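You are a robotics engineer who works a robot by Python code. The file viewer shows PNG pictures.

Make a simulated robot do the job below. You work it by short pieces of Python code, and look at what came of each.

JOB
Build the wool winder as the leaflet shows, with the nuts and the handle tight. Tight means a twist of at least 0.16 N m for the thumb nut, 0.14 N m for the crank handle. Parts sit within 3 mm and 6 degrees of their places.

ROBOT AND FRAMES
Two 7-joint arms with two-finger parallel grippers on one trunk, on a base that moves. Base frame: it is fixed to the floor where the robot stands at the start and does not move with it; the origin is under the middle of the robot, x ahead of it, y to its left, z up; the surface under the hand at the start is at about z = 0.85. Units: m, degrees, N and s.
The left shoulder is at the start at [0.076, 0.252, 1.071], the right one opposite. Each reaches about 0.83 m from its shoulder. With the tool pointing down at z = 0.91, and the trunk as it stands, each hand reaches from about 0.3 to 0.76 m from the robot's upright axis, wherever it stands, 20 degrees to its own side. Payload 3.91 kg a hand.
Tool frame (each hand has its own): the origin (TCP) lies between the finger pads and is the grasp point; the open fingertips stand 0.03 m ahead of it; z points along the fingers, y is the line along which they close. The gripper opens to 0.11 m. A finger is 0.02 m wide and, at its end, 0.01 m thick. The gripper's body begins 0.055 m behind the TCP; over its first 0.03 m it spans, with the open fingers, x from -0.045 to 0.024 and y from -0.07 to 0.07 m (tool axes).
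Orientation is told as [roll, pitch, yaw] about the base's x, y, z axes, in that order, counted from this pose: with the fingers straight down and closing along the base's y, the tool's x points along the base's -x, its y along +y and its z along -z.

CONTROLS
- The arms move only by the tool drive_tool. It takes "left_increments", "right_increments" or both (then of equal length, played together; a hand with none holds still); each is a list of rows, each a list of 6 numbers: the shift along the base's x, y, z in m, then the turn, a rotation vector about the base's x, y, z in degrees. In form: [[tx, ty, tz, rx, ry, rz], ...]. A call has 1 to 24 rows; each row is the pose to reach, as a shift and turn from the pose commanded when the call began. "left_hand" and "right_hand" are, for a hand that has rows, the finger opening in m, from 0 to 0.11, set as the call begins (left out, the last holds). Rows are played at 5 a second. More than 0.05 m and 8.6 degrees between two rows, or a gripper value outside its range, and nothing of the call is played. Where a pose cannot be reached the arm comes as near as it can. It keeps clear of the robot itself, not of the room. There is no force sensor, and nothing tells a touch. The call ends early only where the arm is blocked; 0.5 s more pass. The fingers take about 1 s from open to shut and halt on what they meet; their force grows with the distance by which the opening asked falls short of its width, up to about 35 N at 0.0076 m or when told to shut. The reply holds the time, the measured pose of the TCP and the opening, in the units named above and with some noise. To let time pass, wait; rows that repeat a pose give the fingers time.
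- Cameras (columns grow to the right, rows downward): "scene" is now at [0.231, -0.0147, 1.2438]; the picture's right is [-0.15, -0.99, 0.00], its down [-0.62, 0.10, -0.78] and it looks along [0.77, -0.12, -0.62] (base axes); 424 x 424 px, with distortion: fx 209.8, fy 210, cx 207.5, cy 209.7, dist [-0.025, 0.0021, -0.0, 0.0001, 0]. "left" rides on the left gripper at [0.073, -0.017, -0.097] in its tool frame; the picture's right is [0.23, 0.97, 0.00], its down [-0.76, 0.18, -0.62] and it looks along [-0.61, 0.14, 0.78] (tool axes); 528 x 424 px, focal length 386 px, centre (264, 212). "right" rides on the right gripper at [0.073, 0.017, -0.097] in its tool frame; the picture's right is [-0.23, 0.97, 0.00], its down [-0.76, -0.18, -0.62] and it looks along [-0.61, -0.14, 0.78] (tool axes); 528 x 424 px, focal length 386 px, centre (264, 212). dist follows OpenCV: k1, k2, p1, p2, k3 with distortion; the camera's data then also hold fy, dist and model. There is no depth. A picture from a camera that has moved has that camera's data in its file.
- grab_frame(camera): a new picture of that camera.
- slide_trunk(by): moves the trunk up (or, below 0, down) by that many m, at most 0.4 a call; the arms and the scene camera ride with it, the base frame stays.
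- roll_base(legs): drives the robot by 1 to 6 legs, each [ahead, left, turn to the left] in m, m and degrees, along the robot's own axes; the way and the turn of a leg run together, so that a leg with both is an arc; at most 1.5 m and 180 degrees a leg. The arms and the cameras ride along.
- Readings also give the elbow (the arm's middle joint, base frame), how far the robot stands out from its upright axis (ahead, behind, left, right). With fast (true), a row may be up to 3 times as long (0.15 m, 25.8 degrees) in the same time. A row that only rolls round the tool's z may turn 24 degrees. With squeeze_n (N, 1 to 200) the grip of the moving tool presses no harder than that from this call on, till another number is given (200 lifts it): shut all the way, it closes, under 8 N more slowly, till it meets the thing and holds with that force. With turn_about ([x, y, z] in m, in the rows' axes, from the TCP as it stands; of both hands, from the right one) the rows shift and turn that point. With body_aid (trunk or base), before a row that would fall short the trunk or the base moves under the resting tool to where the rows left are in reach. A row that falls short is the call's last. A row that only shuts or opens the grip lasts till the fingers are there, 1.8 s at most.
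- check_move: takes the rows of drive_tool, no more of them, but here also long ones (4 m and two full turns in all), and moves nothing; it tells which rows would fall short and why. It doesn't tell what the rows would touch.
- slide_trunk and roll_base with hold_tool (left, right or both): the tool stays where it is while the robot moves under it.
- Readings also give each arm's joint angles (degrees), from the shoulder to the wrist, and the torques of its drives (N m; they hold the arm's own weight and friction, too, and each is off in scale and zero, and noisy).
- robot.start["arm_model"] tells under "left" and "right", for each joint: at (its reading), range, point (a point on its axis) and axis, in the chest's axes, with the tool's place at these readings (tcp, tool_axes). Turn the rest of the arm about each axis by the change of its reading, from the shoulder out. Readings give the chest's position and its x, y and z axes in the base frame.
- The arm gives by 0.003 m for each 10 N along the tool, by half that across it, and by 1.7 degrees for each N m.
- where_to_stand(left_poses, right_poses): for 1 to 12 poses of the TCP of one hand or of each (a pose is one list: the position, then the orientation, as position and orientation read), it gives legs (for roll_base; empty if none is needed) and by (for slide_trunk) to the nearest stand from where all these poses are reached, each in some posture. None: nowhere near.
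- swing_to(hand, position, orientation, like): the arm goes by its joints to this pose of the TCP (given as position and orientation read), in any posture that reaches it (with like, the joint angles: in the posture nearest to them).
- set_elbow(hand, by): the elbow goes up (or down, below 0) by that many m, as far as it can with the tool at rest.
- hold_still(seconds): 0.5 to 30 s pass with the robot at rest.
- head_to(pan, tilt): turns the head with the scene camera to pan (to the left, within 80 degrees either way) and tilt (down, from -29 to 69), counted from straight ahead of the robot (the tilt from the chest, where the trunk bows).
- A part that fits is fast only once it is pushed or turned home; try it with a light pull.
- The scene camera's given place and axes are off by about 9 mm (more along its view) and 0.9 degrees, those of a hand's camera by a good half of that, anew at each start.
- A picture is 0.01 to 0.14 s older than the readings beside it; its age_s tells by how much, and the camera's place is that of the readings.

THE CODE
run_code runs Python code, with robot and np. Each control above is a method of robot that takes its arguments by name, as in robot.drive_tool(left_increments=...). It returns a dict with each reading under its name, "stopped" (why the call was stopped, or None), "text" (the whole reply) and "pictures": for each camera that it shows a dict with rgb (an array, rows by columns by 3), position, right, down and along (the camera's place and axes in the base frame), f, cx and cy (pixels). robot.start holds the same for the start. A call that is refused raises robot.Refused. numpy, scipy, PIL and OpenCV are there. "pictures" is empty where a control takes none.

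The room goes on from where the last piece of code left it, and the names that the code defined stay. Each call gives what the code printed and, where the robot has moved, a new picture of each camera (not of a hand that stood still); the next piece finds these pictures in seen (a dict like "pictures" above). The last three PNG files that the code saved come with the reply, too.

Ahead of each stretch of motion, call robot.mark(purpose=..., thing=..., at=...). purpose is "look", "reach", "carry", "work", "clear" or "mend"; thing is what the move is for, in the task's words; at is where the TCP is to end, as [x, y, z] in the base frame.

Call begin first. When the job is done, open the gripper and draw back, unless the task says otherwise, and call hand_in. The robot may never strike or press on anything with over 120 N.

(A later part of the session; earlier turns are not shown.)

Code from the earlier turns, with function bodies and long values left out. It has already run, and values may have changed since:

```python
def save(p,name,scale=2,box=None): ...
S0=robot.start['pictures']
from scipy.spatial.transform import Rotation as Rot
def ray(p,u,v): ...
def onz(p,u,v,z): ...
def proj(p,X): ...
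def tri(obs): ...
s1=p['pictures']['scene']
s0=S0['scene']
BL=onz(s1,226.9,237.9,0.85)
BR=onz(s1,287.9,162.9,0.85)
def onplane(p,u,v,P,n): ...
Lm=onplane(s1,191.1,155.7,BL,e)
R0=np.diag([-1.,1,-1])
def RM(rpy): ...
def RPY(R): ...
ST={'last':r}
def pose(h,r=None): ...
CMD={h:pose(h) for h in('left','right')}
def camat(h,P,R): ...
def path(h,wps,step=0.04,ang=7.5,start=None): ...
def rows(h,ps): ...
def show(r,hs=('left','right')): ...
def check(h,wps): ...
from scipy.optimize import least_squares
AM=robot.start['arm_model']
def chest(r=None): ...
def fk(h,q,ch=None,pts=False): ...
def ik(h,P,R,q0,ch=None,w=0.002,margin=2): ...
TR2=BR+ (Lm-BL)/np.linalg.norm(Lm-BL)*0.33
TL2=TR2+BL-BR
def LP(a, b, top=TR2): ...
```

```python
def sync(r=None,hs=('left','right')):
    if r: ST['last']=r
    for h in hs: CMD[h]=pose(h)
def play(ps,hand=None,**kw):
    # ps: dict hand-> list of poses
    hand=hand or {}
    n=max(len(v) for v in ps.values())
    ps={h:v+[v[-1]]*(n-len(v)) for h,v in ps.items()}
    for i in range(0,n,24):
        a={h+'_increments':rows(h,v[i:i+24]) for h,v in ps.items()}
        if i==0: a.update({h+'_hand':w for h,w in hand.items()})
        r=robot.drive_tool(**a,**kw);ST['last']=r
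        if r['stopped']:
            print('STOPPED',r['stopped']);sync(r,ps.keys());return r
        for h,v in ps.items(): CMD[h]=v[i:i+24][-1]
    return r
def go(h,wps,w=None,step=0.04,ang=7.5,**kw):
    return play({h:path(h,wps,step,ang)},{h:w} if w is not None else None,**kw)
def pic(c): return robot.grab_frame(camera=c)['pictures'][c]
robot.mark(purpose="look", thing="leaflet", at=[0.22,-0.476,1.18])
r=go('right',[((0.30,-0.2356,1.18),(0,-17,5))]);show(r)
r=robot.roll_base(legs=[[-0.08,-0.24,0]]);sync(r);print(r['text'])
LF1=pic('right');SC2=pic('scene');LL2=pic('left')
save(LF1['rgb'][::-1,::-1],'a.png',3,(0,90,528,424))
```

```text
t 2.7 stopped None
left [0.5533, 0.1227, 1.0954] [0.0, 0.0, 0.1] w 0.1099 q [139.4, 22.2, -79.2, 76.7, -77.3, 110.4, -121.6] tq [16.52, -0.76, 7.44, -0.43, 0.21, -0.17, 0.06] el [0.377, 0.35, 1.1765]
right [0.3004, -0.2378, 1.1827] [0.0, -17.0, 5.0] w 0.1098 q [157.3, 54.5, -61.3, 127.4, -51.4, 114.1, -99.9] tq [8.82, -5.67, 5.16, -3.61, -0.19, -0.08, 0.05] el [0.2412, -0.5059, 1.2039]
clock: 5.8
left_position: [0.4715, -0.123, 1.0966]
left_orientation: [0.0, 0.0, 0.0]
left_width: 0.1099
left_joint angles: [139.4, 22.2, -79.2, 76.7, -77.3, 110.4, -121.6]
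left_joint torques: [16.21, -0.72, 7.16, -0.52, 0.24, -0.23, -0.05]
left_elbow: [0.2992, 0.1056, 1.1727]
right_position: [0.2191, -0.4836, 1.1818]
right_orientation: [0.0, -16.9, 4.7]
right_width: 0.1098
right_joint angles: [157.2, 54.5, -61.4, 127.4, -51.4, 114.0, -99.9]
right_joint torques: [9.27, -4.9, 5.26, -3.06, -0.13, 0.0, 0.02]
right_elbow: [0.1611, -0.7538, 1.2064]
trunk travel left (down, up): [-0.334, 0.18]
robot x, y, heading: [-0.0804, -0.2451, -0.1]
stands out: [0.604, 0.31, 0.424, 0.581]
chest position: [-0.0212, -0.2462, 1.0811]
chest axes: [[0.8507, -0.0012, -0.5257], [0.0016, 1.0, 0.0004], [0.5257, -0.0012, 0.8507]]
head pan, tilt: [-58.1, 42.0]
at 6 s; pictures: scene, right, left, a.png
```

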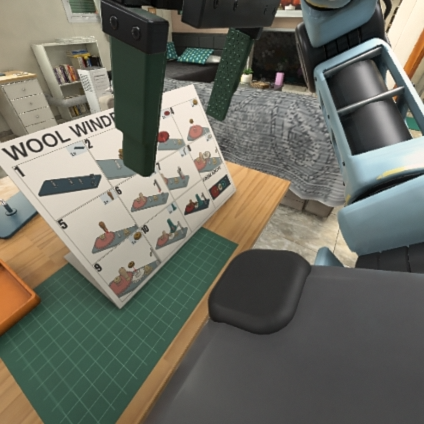

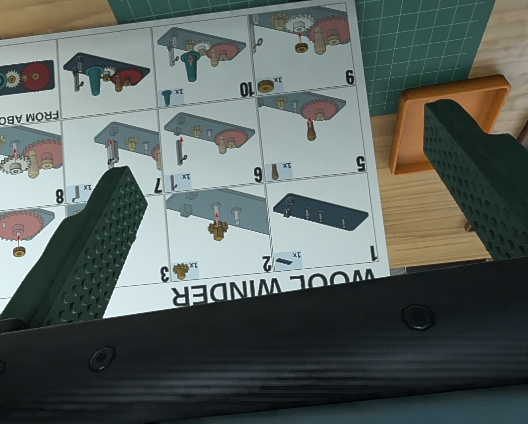

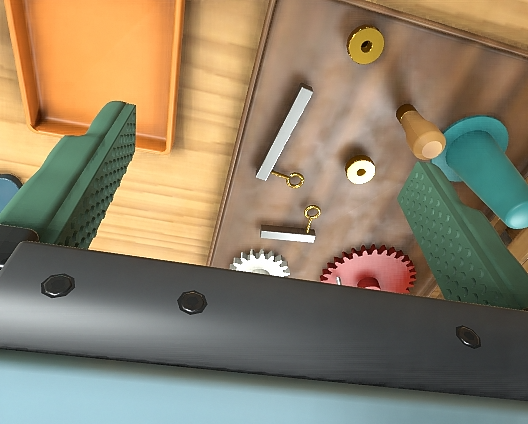

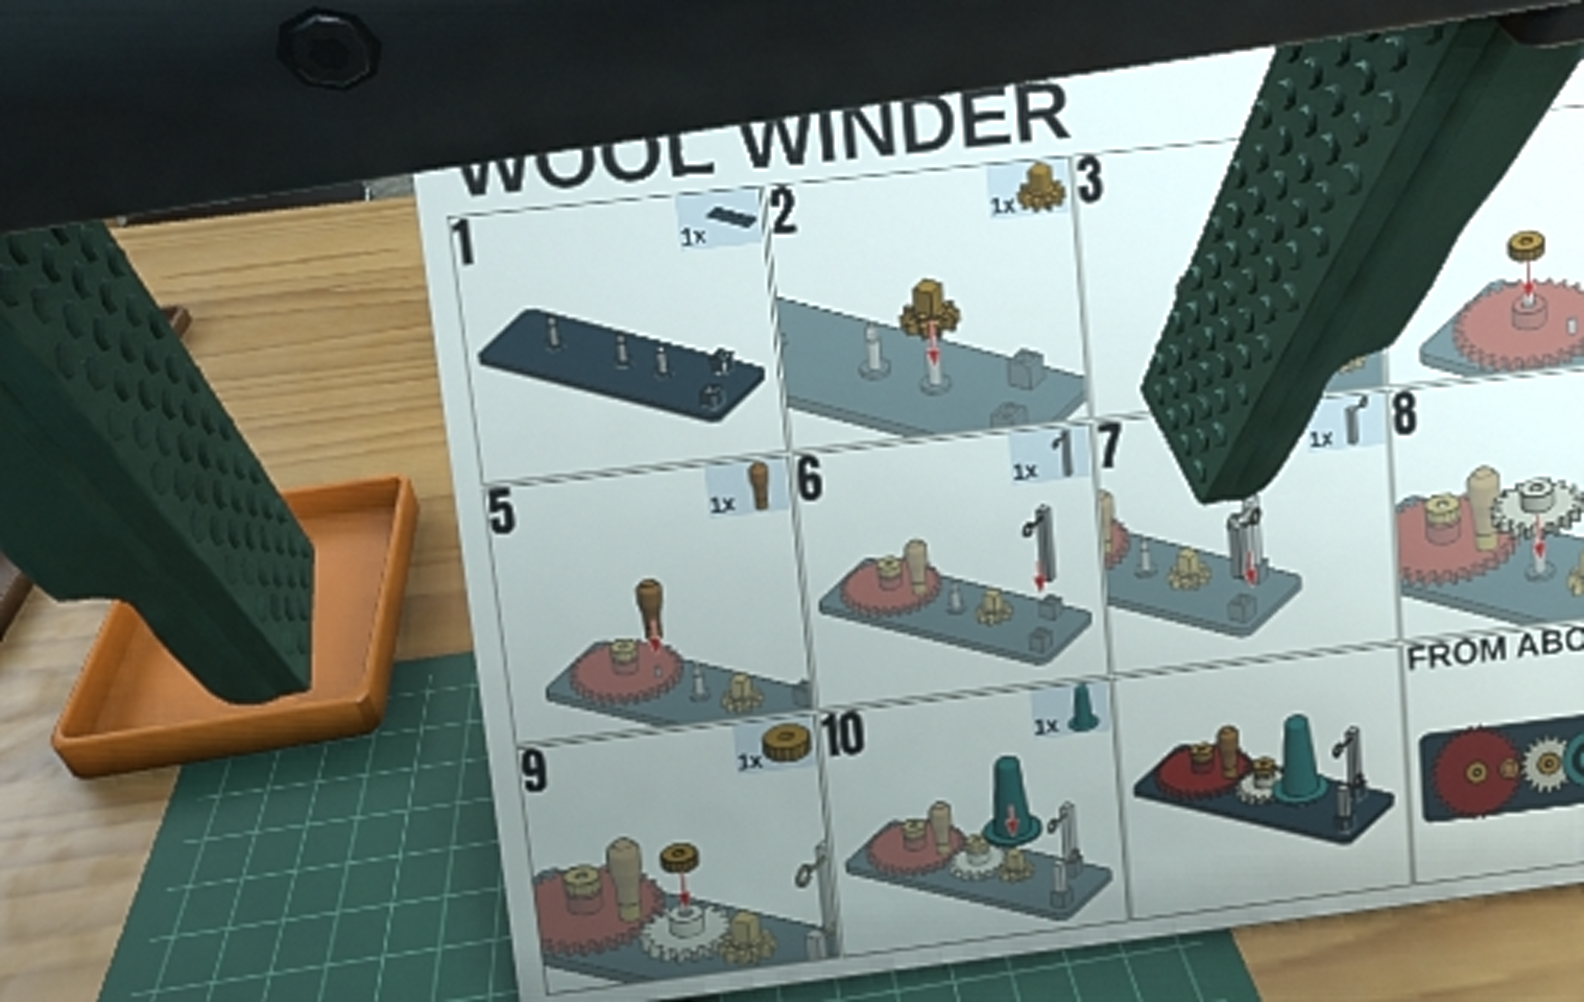

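```python
save(SC2,'a.png',5,(0,70,250,320))
def unflip(x,y,s=3,oy=90): return 527-(x+0.5)/s+0.5, 423-((y+0.5)/s-0.5+oy)
print('TR',tri([(s1,239.6,80.7),(SC2,193,84.5)]))
print('BR',tri([(s1,287.9,162.9),(SC2,236,189)]))
print('BL',tri([(s1,226.9,237.9),(SC2,120,308),(LF1,*unflip(520,1002)),(S0['right'],77,25)]))
print('title W topleft grid',tri([(SC2,12,167),(LF1,*unflip(449,217))]))
```

```text
TR (array([ 0.6382, -1.078 ,  1.0515]), [0.008, 0.008])
BR (array([ 0.2958, -0.7938,  0.8675]), [0.0032, 0.0032])
BL (array([ 0.3276, -0.3835,  0.8529]), [0.0078, 0.0053, 0.0078, 0.0029])
title W topleft grid (array([ 0.4804, -0.3988,  1.0834]), [0.0031, 0.0031])
at 6 s; pictures: a.png
```

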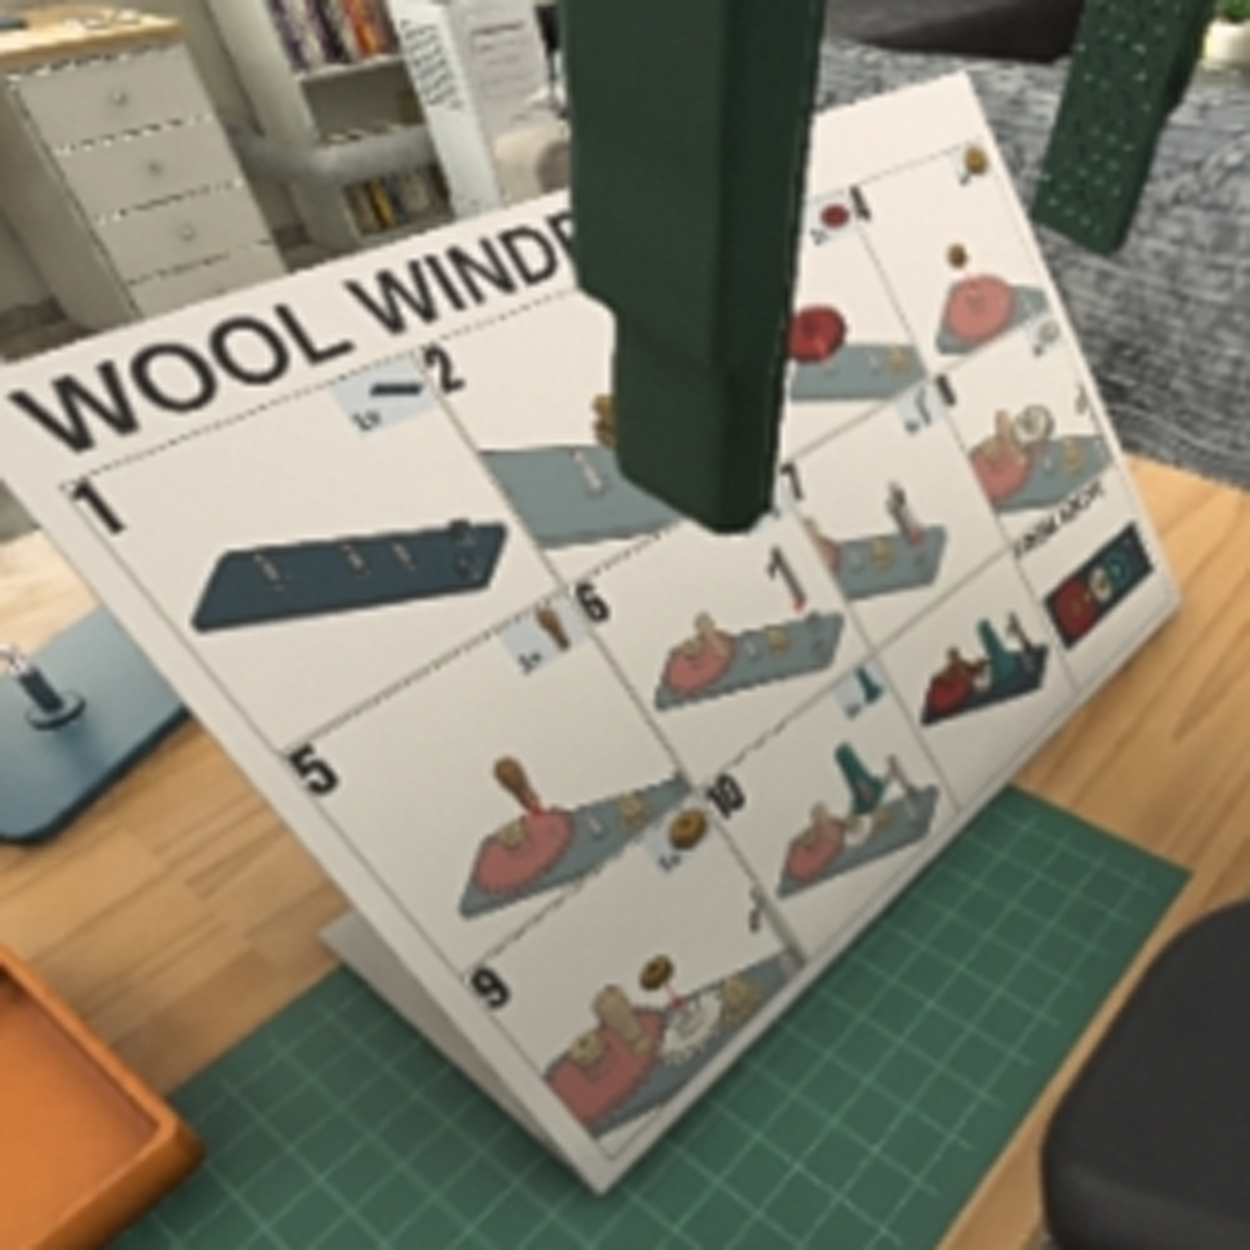

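```python
BL=np.array([0.327,-0.384,0.853]);BR=np.array([0.305,-0.805,0.853]);UP=np.array([0.175,-0.009,0.262])
def LP(a,b): return BL+(BR-BL)*a+UP*b
print(proj(LF1,[LP(0,0),LP(0.02,.88),LP(.5,.03),LP(.75,.03)]), unflip(520,1002),unflip(449,217),unflip(1130,920),unflip(1415,885))
for P,o in [((0.26,-0.66,1.05),(0,-12,0)),((0.27,-0.64,1.04),(0,-12,-5)),((0.27,-0.63,1.06),(0,-10,-5)),((0.26,-0.62,1.05),(0,-14,-10))]:
    c=camat('right',np.array(P),RM(o));print(P,o,proj(c,[LP(.5,0.05),LP(1,0.05),LP(.5,.6),LP(1,.6),LP(.62,.7)]).round().tolist(), check('right',[(P,o)])[:150])
```

```text
[[356.5162  -9.6415]
 [377.1478 264.4337]
 [152.2291  23.8082]
 [ 52.1663  35.6261]] (354.0, -0.6666666666666856) (377.66666666666663, 261.0) (150.66666666666669, 26.666666666666686) (55.666666666666686, 38.333333333333314)
(0.26, -0.66, 1.05) (0, -12, 0) [[360.0, 52.0], [88.0, 103.0], [401.0, 293.0], [108.0, 328.0], [334.0, 348.0]] every row is in reach
(0.27, -0.64, 1.04) (0, -12, -5) [[340.0, 46.0], [70.0, 119.0], [395.0, 299.0], [99.0, 345.0], [326.0, 360.0]] every row is in reach
(0.27, -0.63, 1.06) (0, -10, -5) [[323.0, 47.0], [70.0, 116.0], [374.0, 282.0], [93.0, 329.0], [309.0, 341.0]] every row is in reach
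(0.26, -0.62, 1.05) (0, -14, -10) [[318.0, 45.0], [75.0, 132.0], [381.0, 283.0], [116.0, 337.0], [320.0, 342.0]] every row is in reach
at 6 s; pictures: scene
```

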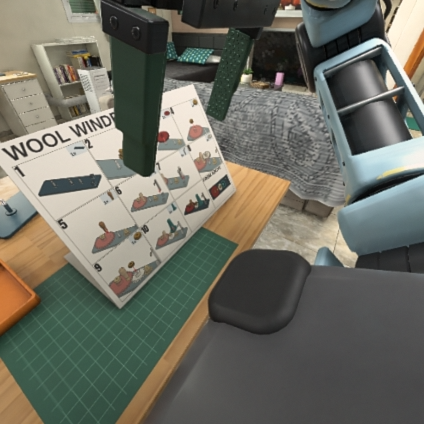

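```python
robot.mark(purpose="look", thing="leaflet", at=[0.27,-0.665,1.05])
r=go('right',[((0.27,-0.665,1.05),(0,-16,-3))]);show(r,['right'])
fr=[pic('right') for i in range(4)]
LF2=dict(fr[0]);LF2['rgb']=np.mean([f['rgb'] for f in fr],0).astype(np.uint8)
save(LF2['rgb'][::-1,::-1],'a.png',3,(0,90,528,424))
```

```text
t 7.5 stopped None
right [0.2692, -0.6649, 1.0501] [-0.1, -16.2, -2.9] w 0.1098 q [131.4, 92.6, -64.1, 131.2, -77.5, 104.8, -137.1] tq [6.16, -3.6, 8.54, -1.34, -0.15, -0.11, 0.12] el [0.0051, -0.8308, 1.085]
at 8 s; pictures: scene, right, a.png
```

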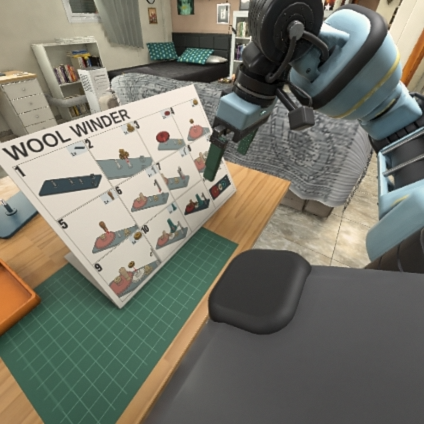

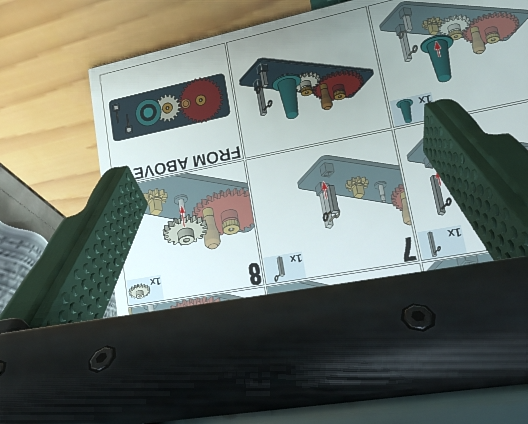

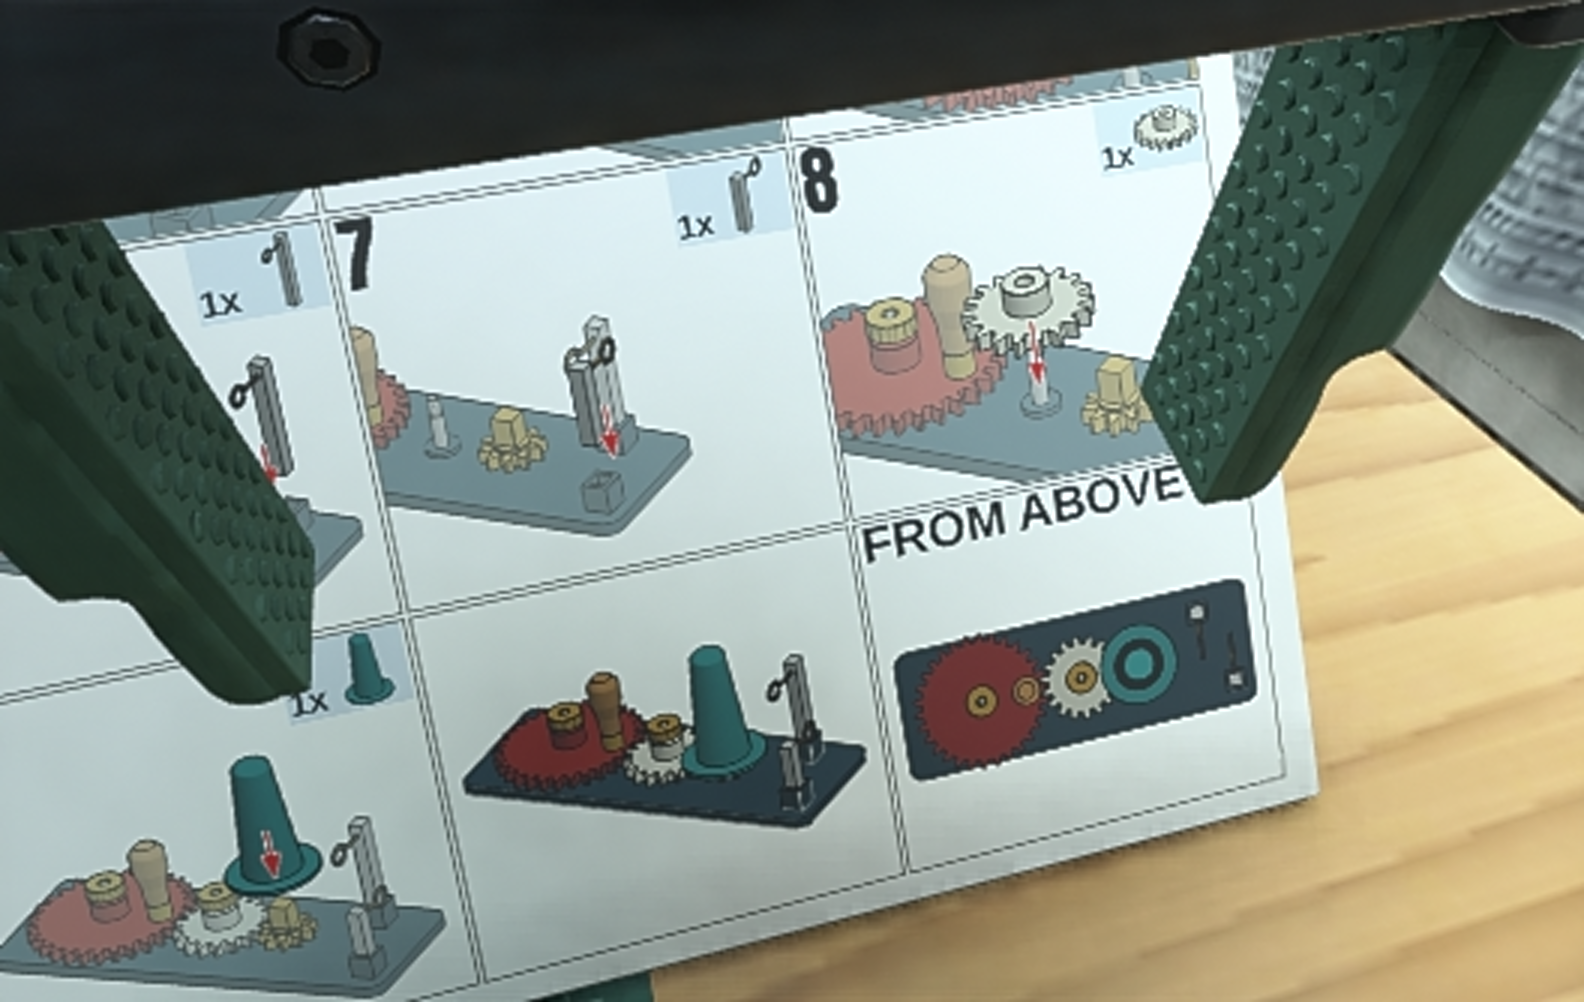

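```python
im=LF2['rgb'][::-1,::-1]
save(im,'a.png',9,(285,260,440,370))
save(im,'b.png',8,(140,290,300,380))
save(im,'c.png',6,(55,135,275,290))
```

```text
at 8 s; pictures: a.png, b.png, c.png
```

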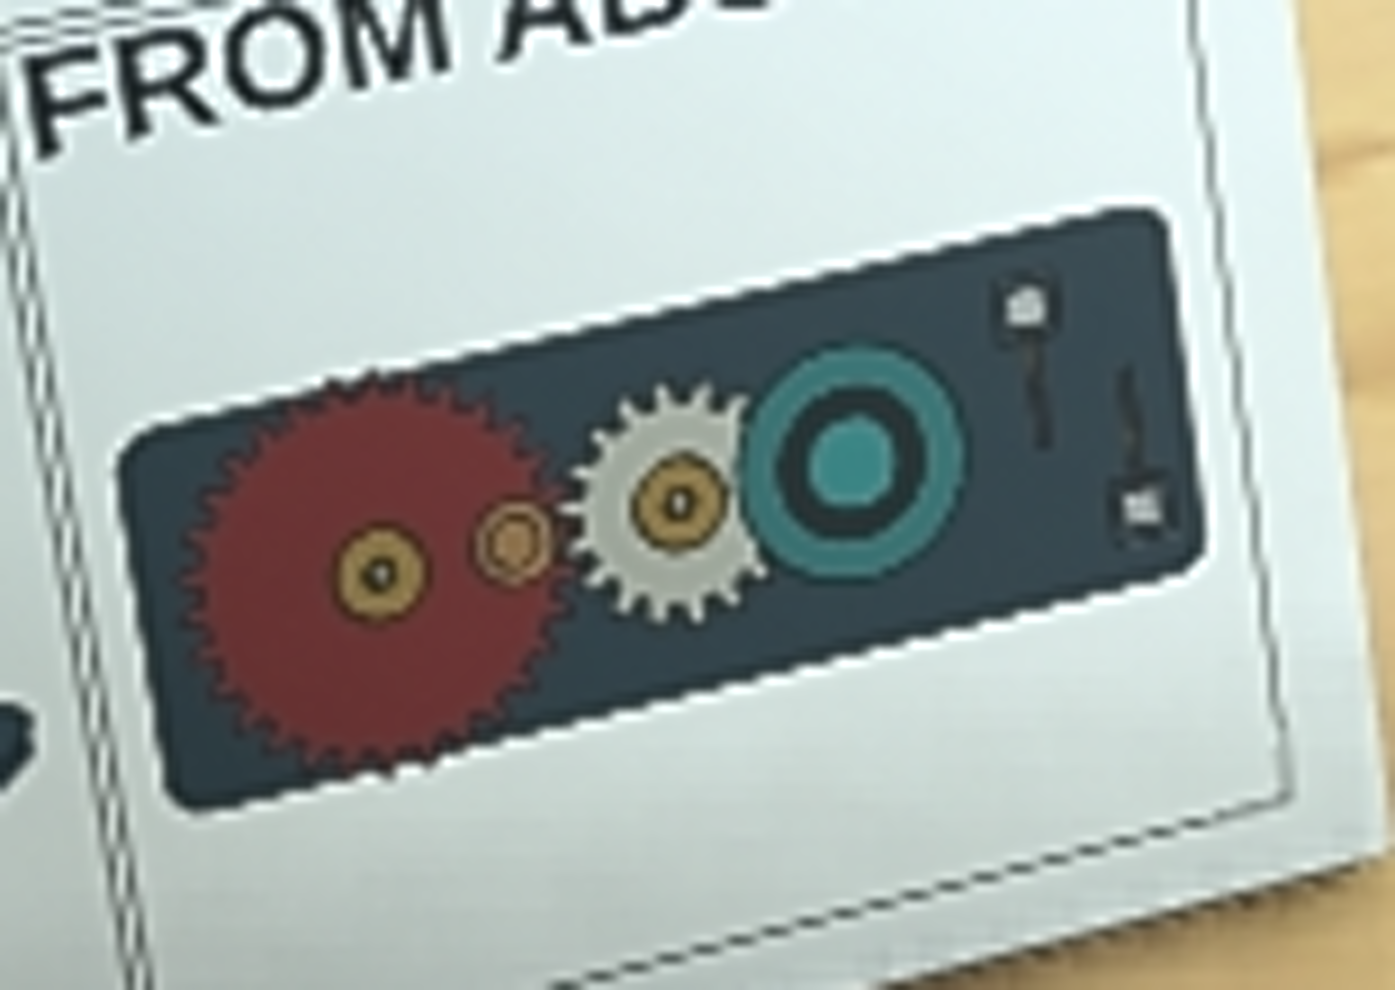

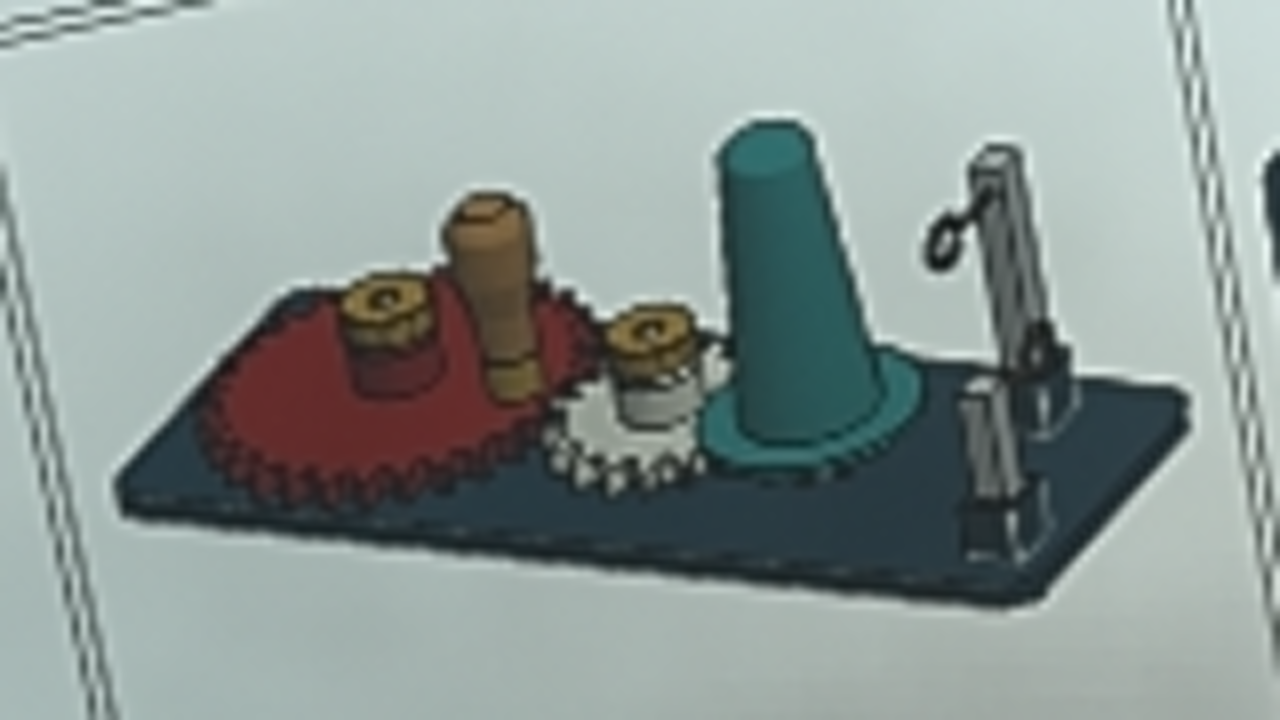

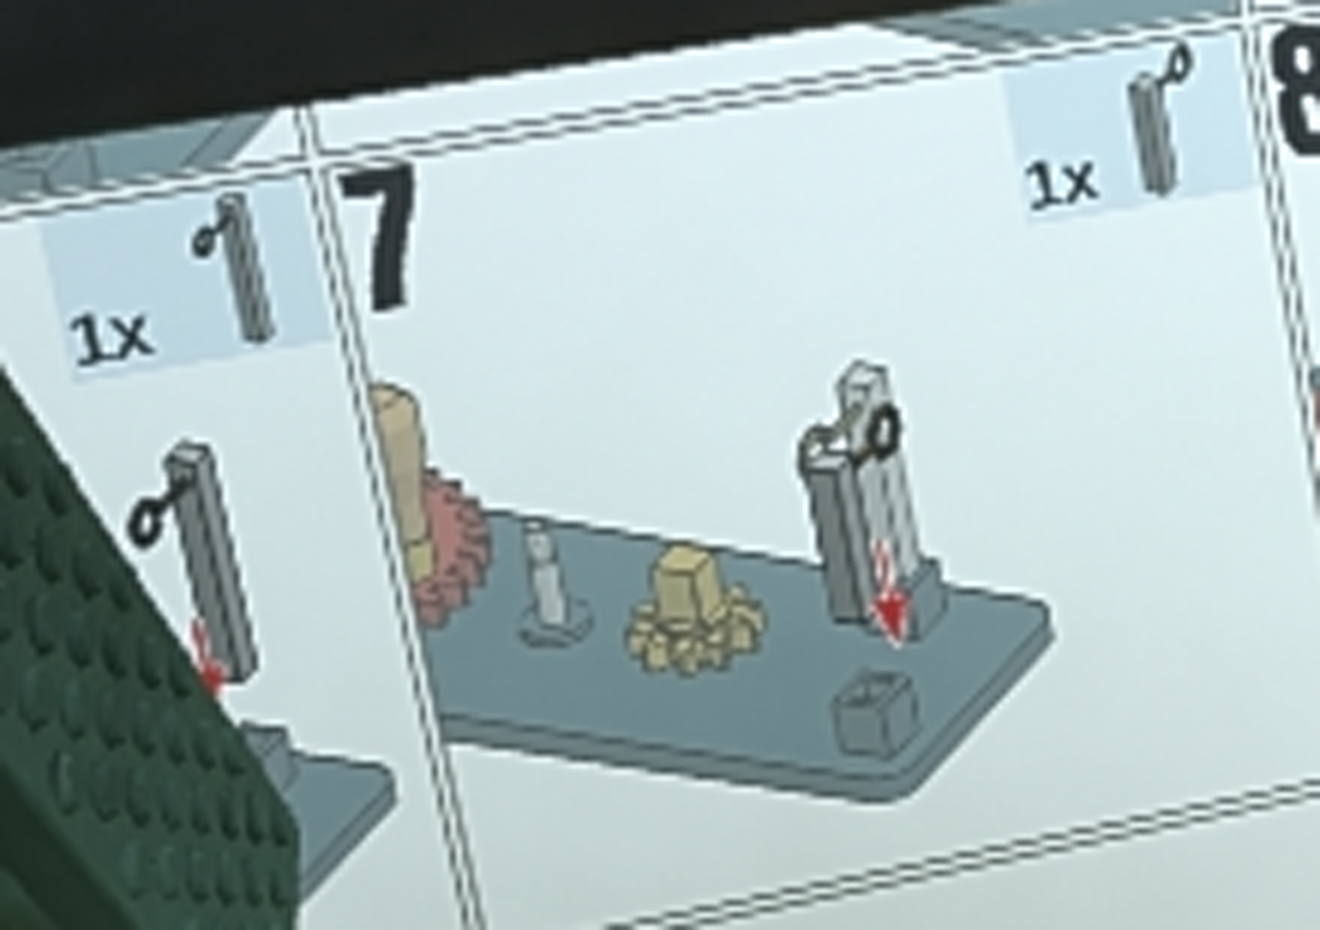

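```python
for uv in [(0,255),(60,185),(148,76),(0,205),(100,110)]: print(uv,onplane(s0,*uv,np.array([0,0.225,0]),np.array([0,1.,0])))
save(s0,'a.png',4,(0,50,220,424))
print(ST['last']['chest position'],ST['last']['chest axes'],ST['last']['trunk travel left (down, up)'])
# camera pose versus reading
for c,h in((LF2,'right'),(LL2,'left')):
    P,R=pose(h);print(h,R.T@(c['position']-P),R.T@c['along'])
for x in(0.60,0.63,0.66,0.70,0.74):
    print(x,check('left',[((x,0.0,0.88),(0,0,0))]))
print('pinA',tri([(s0,260+337/8,150+343/8),(SC2,53/5,70+708/5)]))
```

```text
(0, 255) [0.4411 0.225  1.0326]
(60, 185) [0.6309 0.225  1.0219]
(148, 76) [3.0711 0.225  0.9648]
(0, 205) [0.4879 0.225  1.0788]
(100, 110) [1.0243 0.225  1.0729]
[-0.021, -0.2457, 1.0811] [[0.8506, -0.0014, -0.5259], [0.0015, 1.0, -0.0002], [0.5259, -0.0006, 0.8506]] [-0.334, 0.18]
right [ 0.0725  0.0156 -0.0969] [-0.6066 -0.1419  0.7823]
left [ 0.0739 -0.0181 -0.0977] [-0.6061  0.1411  0.7828]
0.6 every row is in reach
0.63 every row is in reach
0.66 left hand would fall short: row 1 (row 1: joint 7 at its end (1 is at the shoulder); short by 0.04 m and 0.0 degrees; no clear posture reaches the last pose from here; it does with the base 0.1 m ahead and 0.0 to the left; it does with the tool turned by [0.0, -30.0, 0.0] degrees about the base axes; with body_aid the robot looks for a place from which the rows are in reach)
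0.7 left hand would fall short: row 1 (row 1: joint 7 at its end (1 is at the shoulder); short by 0.102 m and 0.0 degrees; no clear posture reaches the last pose from here; it does with the base 0.1 m ahead and 0.0 to the left and the trunk moved by -0.15; with body_aid the robot looks for a place from which the rows are in reach)
0.74 left hand would fall short: row 1 (row 1: the arm is stretched; short by 0.154 m and 0.0 degrees; no clear posture reaches the last pose from here; it does with the base 0.2 m ahead and 0.0 to the left; with body_aid the robot looks for a place from which the rows are in reach)
pinA (array([ 0.7168, -0.3854,  0.8888]), [0.0054, 0.0054])
at 8 s; pictures: scene, a.png
```

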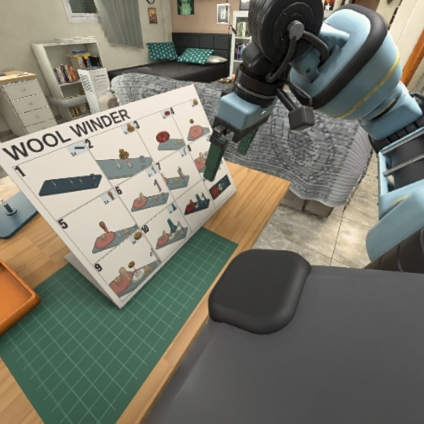

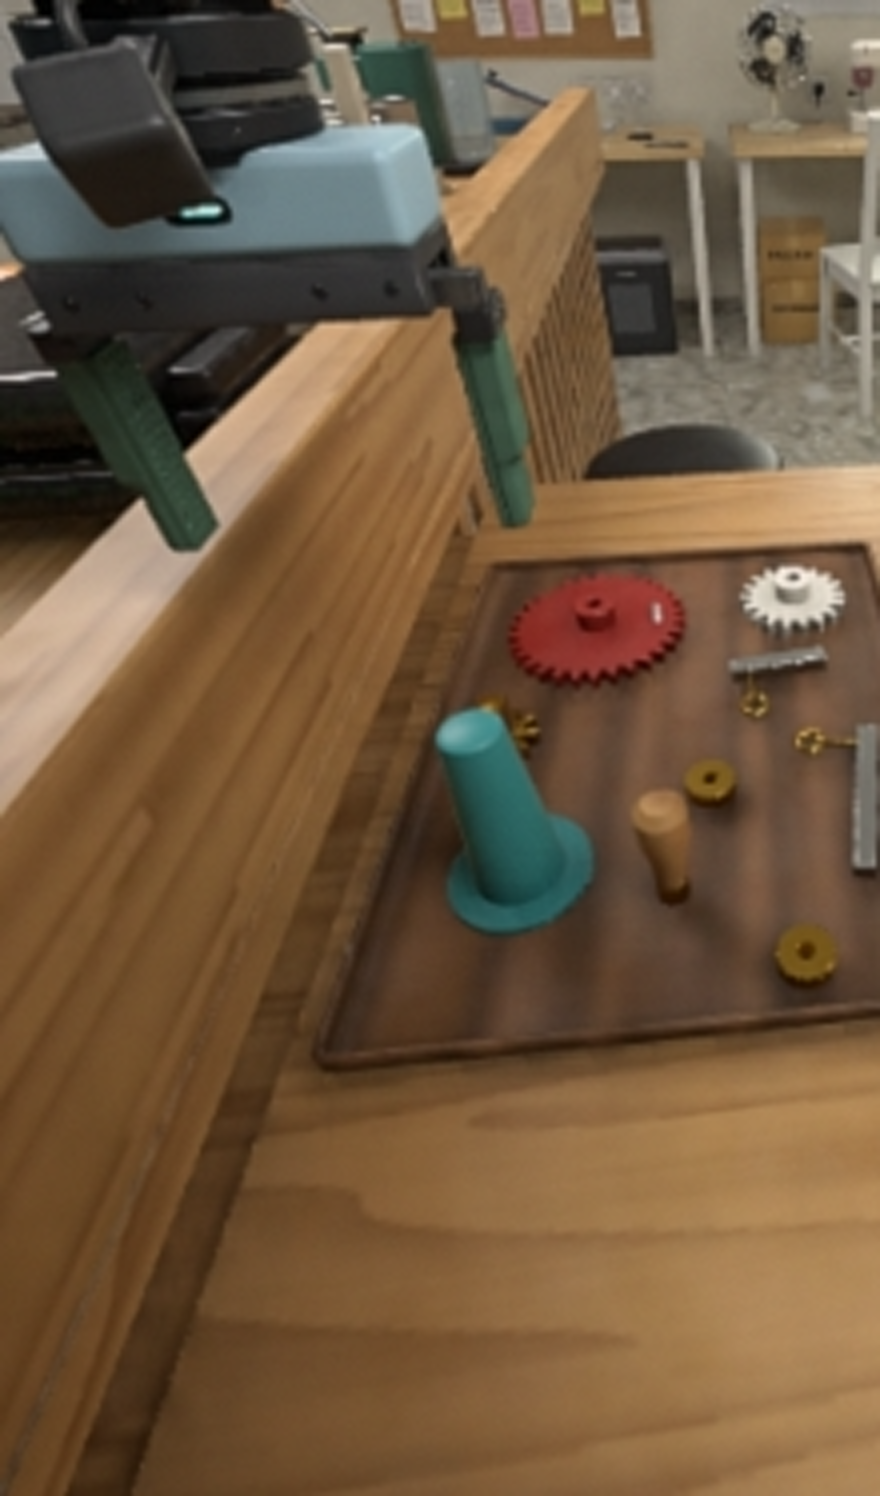

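```python
def Rz(a): return Rot.from_euler('z',a,degrees=True).as_matrix()
def Ry(a): return Rot.from_euler('y',a,degrees=True).as_matrix()
def Rx(a): return Rot.from_euler('x',a,degrees=True).as_matrix()
def TO(head,tilt,spin): return Rz(head)@Ry(-tilt)@Rz(spin)@R0
CH0=(np.array([0.0575,-0.001,1.081]),np.array([[0.8508,0,-0.5255],[0,1,0],[0.5255,0,0.8508]]).T)
def chest_at(x,y,hd): return np.array([x,y,0])+Rz(hd)@CH0[0],Rz(hd)@CH0[1]
LEAF=np.array([LP(a,b) for a in np.linspace(0,1,22) for b in np.linspace(0,1,17)]+[[0.52,y,z] for y in np.linspace(-0.4,-0.81,10) for z in(0.855,)])
def segd(A,B,X):
    d=B-A;t=np.clip((X-A)@d/(d@d),0,1);return np.linalg.norm(X-(A+t[:,None]*d),axis=1).min()
def gpts(h,P,R,w=0.04):
    s=-1 if h=='left' else 1
    b=[[x,y,z] for x in(-0.045,0.026) for y in(-0.072,0,0.072) for z in(-0.055,-0.1)]
    b+=[[0.078+x,0.017*s+y,-0.105+z] for x in(-0.025,0.025) for y in(-0.025,0.025) for z in(-0.025,0.02)]
    return P+np.array(b)@R.T
def wall(X,rad=0): 
    X=np.atleast_2d(X);dy=np.maximum(np.maximum(0.222-X[:,1],X[:,1]-0.30),0);dz=np.maximum(X[:,2]-1.045,0);return (np.hypot(dy,dz)-rad).min()
def clear(h,q,ch=None):
    P,R,pts=fk(h,q,ch,pts=True);S,E,W=pts[1],pts[3],pts[5];G=gpts(h,P,R)
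    segs=[(S,E,.06),(E,W,.058),(W,P-R[:,2]*0.1,.05)]
    lf=min([segd(a,b,LEAF)-rr for a,b,rr in segs]+[np.linalg.norm(G[:,None]-LEAF[None],axis=2).min()])
    wl=min([wall(np.linspace(a,b,12),rr) for a,b,rr in segs]+[wall(G)])
    tb=min(min(E[2],W[2])-0.06,G[:,2].min())-0.85
    return dict(leaf=round(lf,3),wall=round(wl,3),table=round(tb,3),E=E.round(3).tolist())
def sim(h,ps,q0,ch=None,every=4,label=''):
    q=np.array(q0,float)
    for i,(P,R) in enumerate(ps):
        q,e1,e2=ik(h,P,R,q,ch)
        if i%every==every-1 or i==len(ps)-1 or e1>0.002: print(label,i,P.round(3),q.round().astype(int),'err %.3f %.1f'%(e1,e2),clear(h,q,ch))
    return q
sync()
ps=path('left',[((0.47,-0.04,1.09),TO(-5,12,92)),((0.47,0.03,1.05),TO(-5,35,180))],ang=8.3)
print(len(ps),robot.check_move(left_increments=rows('left',ps[:24]))['text'])
q=sim('left',ps,ST['last']['left_joint angles'])
ch=chest_at(0,-0.33,-25);P,R=fk('left',q,ch);print(P,clear('left',q,ch))
pinB=np.array([0.778,-0.503,0.868]);Rg=TO(-30,35,180)
ps=path('left',[((0.71,-0.44,0.97),Rg),(pinB-Rg[:,2]*0.03,Rg)],start=(P,R))
q=sim('left',ps,q,ch,2)
```

```text
22 every row is in reach
 3 [ 0.473 -0.093  1.094] [140  29 -80  84 -78 106 -91] err 0.000 0.0 {'leaf': np.float64(0.231), 'wall': np.float64(0.088), 'table': np.float64(0.26), 'E': [0.284, 0.143, 1.17]}
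 7 [ 0.471 -0.063  1.092] [141  36 -81  90 -80 102 -60] err 0.000 0.0 {'leaf': np.float64(0.238), 'wall': np.float64(0.071), 'table': np.float64(0.26), 'E': [0.267, 0.175, 1.17]}
 11 [ 0.47  -0.034  1.086] [142  42 -83  96 -83  99 -30] err 0.000 0.0 {'leaf': np.float64(0.272), 'wall': np.float64(0.056), 'table': np.float64(0.255), 'E': [0.248, 0.205, 1.165]}
 15 [ 0.47  -0.008  1.072] [139  50 -82 104 -88  90   1] err 0.000 0.0 {'leaf': np.float64(0.315), 'wall': np.float64(0.03), 'table': np.float64(0.236), 'E': [0.22, 0.243, 1.146]}
 19 [0.47  0.017 1.057] [137  57 -82 113 -97  84  35] err 0.000 0.0 {'leaf': np.float64(0.342), 'wall': np.float64(0.012), 'table': np.float64(0.219), 'E': [0.194, 0.269, 1.129]}
 21 [0.47 0.03 1.05] [ 136   60  -83  116 -102   83   52] err 0.000 0.0 {'leaf': np.float64(0.353), 'wall': np.float64(0.006), 'table': np.float64(0.212), 'E': [0.184, 0.278, 1.122]}
[ 0.6131 -0.312   1.0502] {'leaf': np.float64(0.065), 'wall': np.float64(0.144), 'table': np.float64(0.212), 'E': [0.458, 0.033, 1.122]}
 1 [ 0.652 -0.363  1.018] [ 132   51  -85  106 -107   78   52] err 0.000 0.0 {'leaf': np.float64(0.052), 'wall': np.float64(0.187), 'table': np.float64(0.187), 'E': [0.483, -0.015, 1.115]}
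 3 [ 0.691 -0.414  0.986] [ 128   41  -87   93 -111   73   50] err 0.000 0.0 {'leaf': np.float64(0.045), 'wall': np.float64(0.237), 'table': np.float64(0.155), 'E': [0.5, -0.069, 1.103]}
 5 [ 0.728 -0.458  0.944] [ 124   32  -89   78 -113   67   46] err 0.000 0.0 {'leaf': np.float64(0.059), 'wall': np.float64(0.287), 'table': np.float64(0.113), 'E': [0.507, -0.122, 1.084]}
 7 [ 0.763 -0.494  0.893] [ 119   22  -90   61 -113   60   39] err 0.000 0.0 {'leaf': np.float64(0.074), 'wall': np.float64(0.297), 'table': np.float64(0.062), 'E': [0.504, -0.179, 1.058]}
at 8 s; pictures: scene
```

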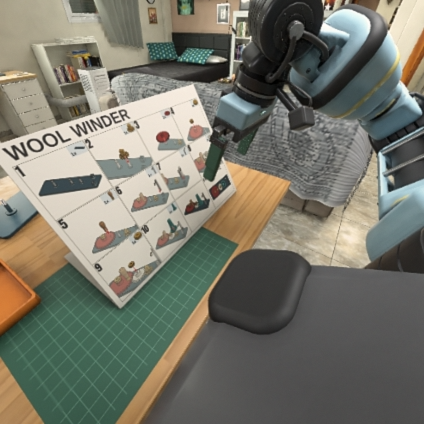

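```python
def clear(h,q,ch=None):
    P,R,pts=fk(h,q,ch,pts=True);S,E,W=pts[1],pts[3],pts[5];G=gpts(h,P,R)
    segs=[(S,E,.06),(E,W,.058),(W,P-R[:,2]*0.1,.05)]
    lf=min([segd(a,b,LEAF)-rr for a,b,rr in segs]+[np.linalg.norm(G[:,None]-LEAF[None],axis=2).min()])
    wl=min([wall(np.linspace(a,b,12),rr) for a,b,rr in segs]+[wall(G)])
    tb=min(min(E[2],W[2])-0.06,G[:,2].min())-0.85
    return 'leaf %.3f wall %.3f table %.3f E %s'%(lf,wl,tb,E.round(3).tolist())
ps=path('left',[((0.44,-0.06,1.13),TO(-2,14,92)),((0.42,-0.015,1.15),TO(-2,30,180))],ang=8.3)
print(len(ps),robot.check_move(left_increments=rows('left',ps[:24]))['text'])
q=sim('left',ps,ST['last']['left_joint angles'])
for s in(0.5,0.75,1):
    ch=chest_at(-0.08+0.08*s,-0.245-0.025*s,-28*s);P,R=fk('left',q,ch);print(P,clear('left',q,ch),'| right',fk('right',ST['last']['right_joint angles'],ch)[0],clear('right',ST['last']['right_joint angles'],ch))
Rg=TO(-30,35,180)
ps=path('left',[((0.65,-0.33,1.06),Rg),((0.72,-0.45,0.97),Rg),(pinB-Rg[:,2]*0.03,Rg)],start=(P,R))
q=sim('left',ps,q,ch,2)
```

```text
22 every row is in reach
 3 [ 0.462 -0.101  1.108] [141  29 -79  85 -76 106 -88] err 0.000 0.0 leaf 0.229 wall 0.094 table 0.269 E [0.282, 0.142, 1.179]
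 7 [ 0.449 -0.077  1.121] [144  35 -80  92 -77 104 -54] err 0.000 0.0 leaf 0.240 wall 0.086 table 0.278 E [0.262, 0.171, 1.188]
 11 [ 0.438 -0.056  1.132] [148  39 -82  98 -79 102 -21] err 0.000 0.0 leaf 0.270 wall 0.081 table 0.285 E [0.243, 0.194, 1.195]
 15 [ 0.431 -0.04   1.139] [149  45 -82 104 -80  98  11] err 0.000 0.0 leaf 0.308 wall 0.070 table 0.283 E [0.223, 0.219, 1.193]
 19 [ 0.424 -0.023  1.146] [151  49 -82 109 -84  96  43] err 0.000 0.0 leaf 0.325 wall 0.065 table 0.284 E [0.204, 0.237, 1.194]
 21 [ 0.42  -0.015  1.15 ] [153  50 -83 112 -86  96  60] err 0.000 0.0 leaf 0.333 wall 0.063 table 0.285 E [0.197, 0.243, 1.195]
[ 0.499  -0.1545  1.1501] leaf 0.198 wall 0.105 table 0.285 E [0.345, 0.149, 1.195] | right [ 0.197  -0.7499  1.0505] leaf 0.202 wall 0.683 table 0.175 E [-0.1, -0.847, 1.085]
[ 0.5276 -0.2272  1.1501] leaf 0.140 wall 0.138 table 0.285 E [0.411, 0.093, 1.195] | right [ 0.1552 -0.7814  1.0505] leaf 0.229 wall 0.689 table 0.175 E [-0.152, -0.842, 1.085]
[ 0.5479 -0.3005  1.1501] leaf 0.099 wall 0.183 table 0.285 E [0.472, 0.031, 1.195] | right [ 0.1109 -0.8051  1.0505] leaf 0.259 wall 0.691 table 0.175 E [-0.201, -0.827, 1.085]
 1 [ 0.599 -0.315  1.105] [147  51 -87 109 -95  88  56] err 0.000 0.0 leaf 0.051 wall 0.171 table 0.260 E [0.482, 0.028, 1.17]
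 3 [ 0.65 -0.33  1.06] [ 141   50  -90  104 -102   80   53] err 0.000 0.0 leaf 0.057 wall 0.168 table 0.229 E [0.492, 0.019, 1.148]
 5 [ 0.678 -0.378  1.024] [ 136   42  -92   94 -106   75   53] err 0.000 0.0 leaf 0.067 wall 0.206 table 0.193 E [0.506, -0.028, 1.136]
 7 [ 0.706 -0.426  0.988] [ 132   33  -93   82 -108   70   51] err 0.000 0.0 leaf 0.056 wall 0.246 table 0.157 E [0.514, -0.08, 1.121]
 9 [ 0.734 -0.465  0.944] [ 127   25  -94   69 -110   64   47] err 0.000 0.0 leaf 0.062 wall 0.246 table 0.113 E [0.514, -0.129, 1.098]
 11 [ 0.763 -0.494  0.893] [ 121   16  -94   52 -109   58   40] err 0.000 0.0 leaf 0.072 wall 0.246 table 0.062 E [0.503, -0.18, 1.067]
at 8 s; pictures: scene
```

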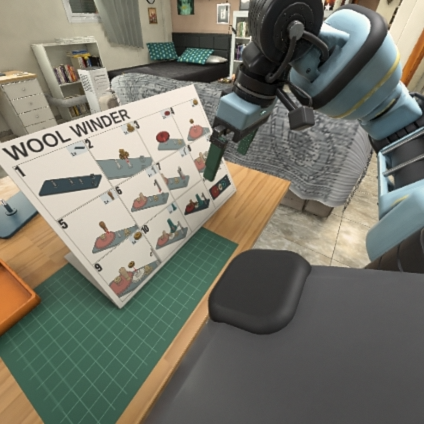

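```python
PICS={'left':[],'right':[],'scene':[s0,s1,SC2]}
def shot(h,n=3,tag=''):
    fr=[pic(h) for i in range(n)]
    c=dict(fr[-1]);c['rgb']=np.mean([f['rgb'] for f in fr],0).round().astype(np.uint8);c['tag']=tag
    if h!='scene':
        c['P'],c['R']=pose(h);c['w']=ST['last'][h+'_width'];c['Pc'],c['Rc']=CMD[h];c['q']=ST['last'][h+'_joint angles']
    PICS[h].append(c);return c
for h in('left','right'):
    c=dict(S0[h]);c['P'],c['R']=pose(h,robot.start);c['w']=0.11;c['tag']='start';PICS[h].append(c)
c=dict(LL2);c['P'],c['R']=pose('left');c['w']=0.11;c['tag']='LL2';PICS['left'].append(c)
robot.mark(purpose="reach", thing="base plate", at=[0.763,-0.494,0.893])
r=go('left',[((0.44,-0.06,1.13),TO(-2,14,92)),((0.42,-0.015,1.15),TO(-2,30,180))],w=0.04,ang=8.3);show(r,['left'])
print(clear('left',r['left_joint angles']))
c=shot('left',tag='tray');save(c,'a.png',2)
```

```text
t 12.5 stopped None
left [0.4188, -0.0139, 1.1517] [0.2, 30.0, 178.0] w 0.0401 q [156.3, 50.6, -86.8, 111.5, -84.4, 94.1, 59.6] tq [10.73, -3.28, 6.64, -2.57, -0.29, -0.57, 0.05] el [0.1888, 0.243, 1.2031]
leaf 0.335 wall 0.067 table 0.293 E [0.19, 0.244, 1.203]
at 13 s; pictures: scene, left, a.png
```

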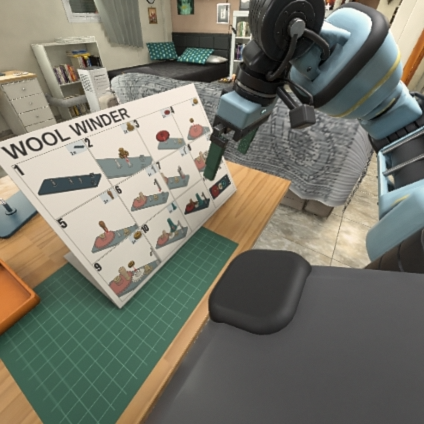

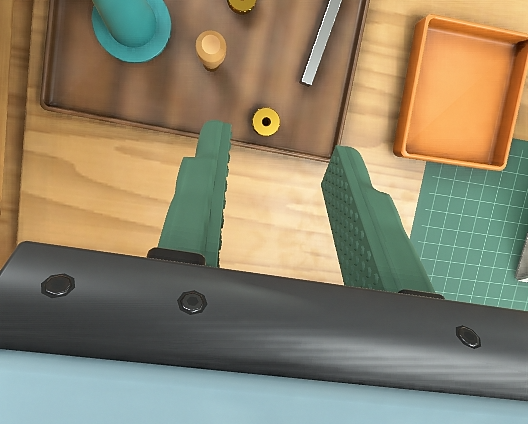

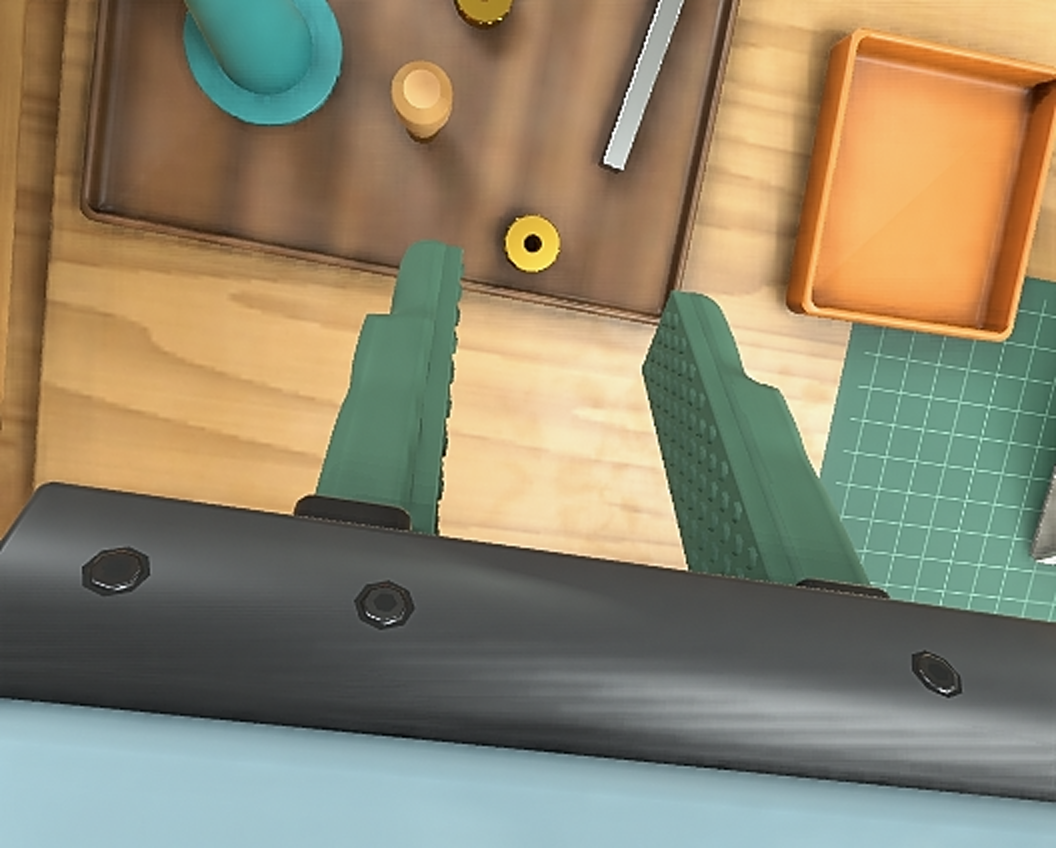

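```python
def leg_to(x,y,hd):
    x0,y0,h0=ST['last']['robot x, y, heading'];th=hd-h0
    d=Rz(-h0-th/2)@np.array([x-x0,y-y0,0]);k=np.sinc(np.radians(th)/2/np.pi)
    return [float(d[0]/k),float(d[1]/k),float(th)]
lg=leg_to(-0.005,-0.27,-28);print(lg)
t0=ST['last']['clock']
r=robot.roll_base(legs=[lg]);sync(r);show(r);print(r['robot x, y, heading'],r['clock']-t0,r['chest position'])
r=robot.head_to(pan=20,tilt=40);sync(r)
c=shot('left',tag='toplate0');sc=shot('scene');save(sc,'a.png',3)
```

```text
[0.07992807774892427, -0.005712605187315662, -27.9]
t 14.6 stopped None
left [0.5444, -0.3041, 1.152] [0.1, 29.9, 149.4] w 0.0401 q [156.3, 50.5, -86.8, 111.5, -84.4, 94.1, 59.6] tq [10.3, -3.49, 7.2, -2.67, -0.27, -0.48, 0.03] el [0.4639, 0.0306, 1.2043]
right [0.1033, -0.8042, 1.0495] [-0.1, -16.1, -31.3] w 0.1098 q [131.6, 92.5, -63.9, 131.1, -77.3, 105.1, -137.0] tq [5.46, -3.87, 8.63, -1.89, -0.05, -0.15, 0.02] el [-0.2062, -0.8266, 1.0828]
[-0.0038, -0.2702, -28.3] 2.0999999999999996 [0.0477, -0.2983, 1.0808]
at 17 s; pictures: scene, right, left, a.png
```

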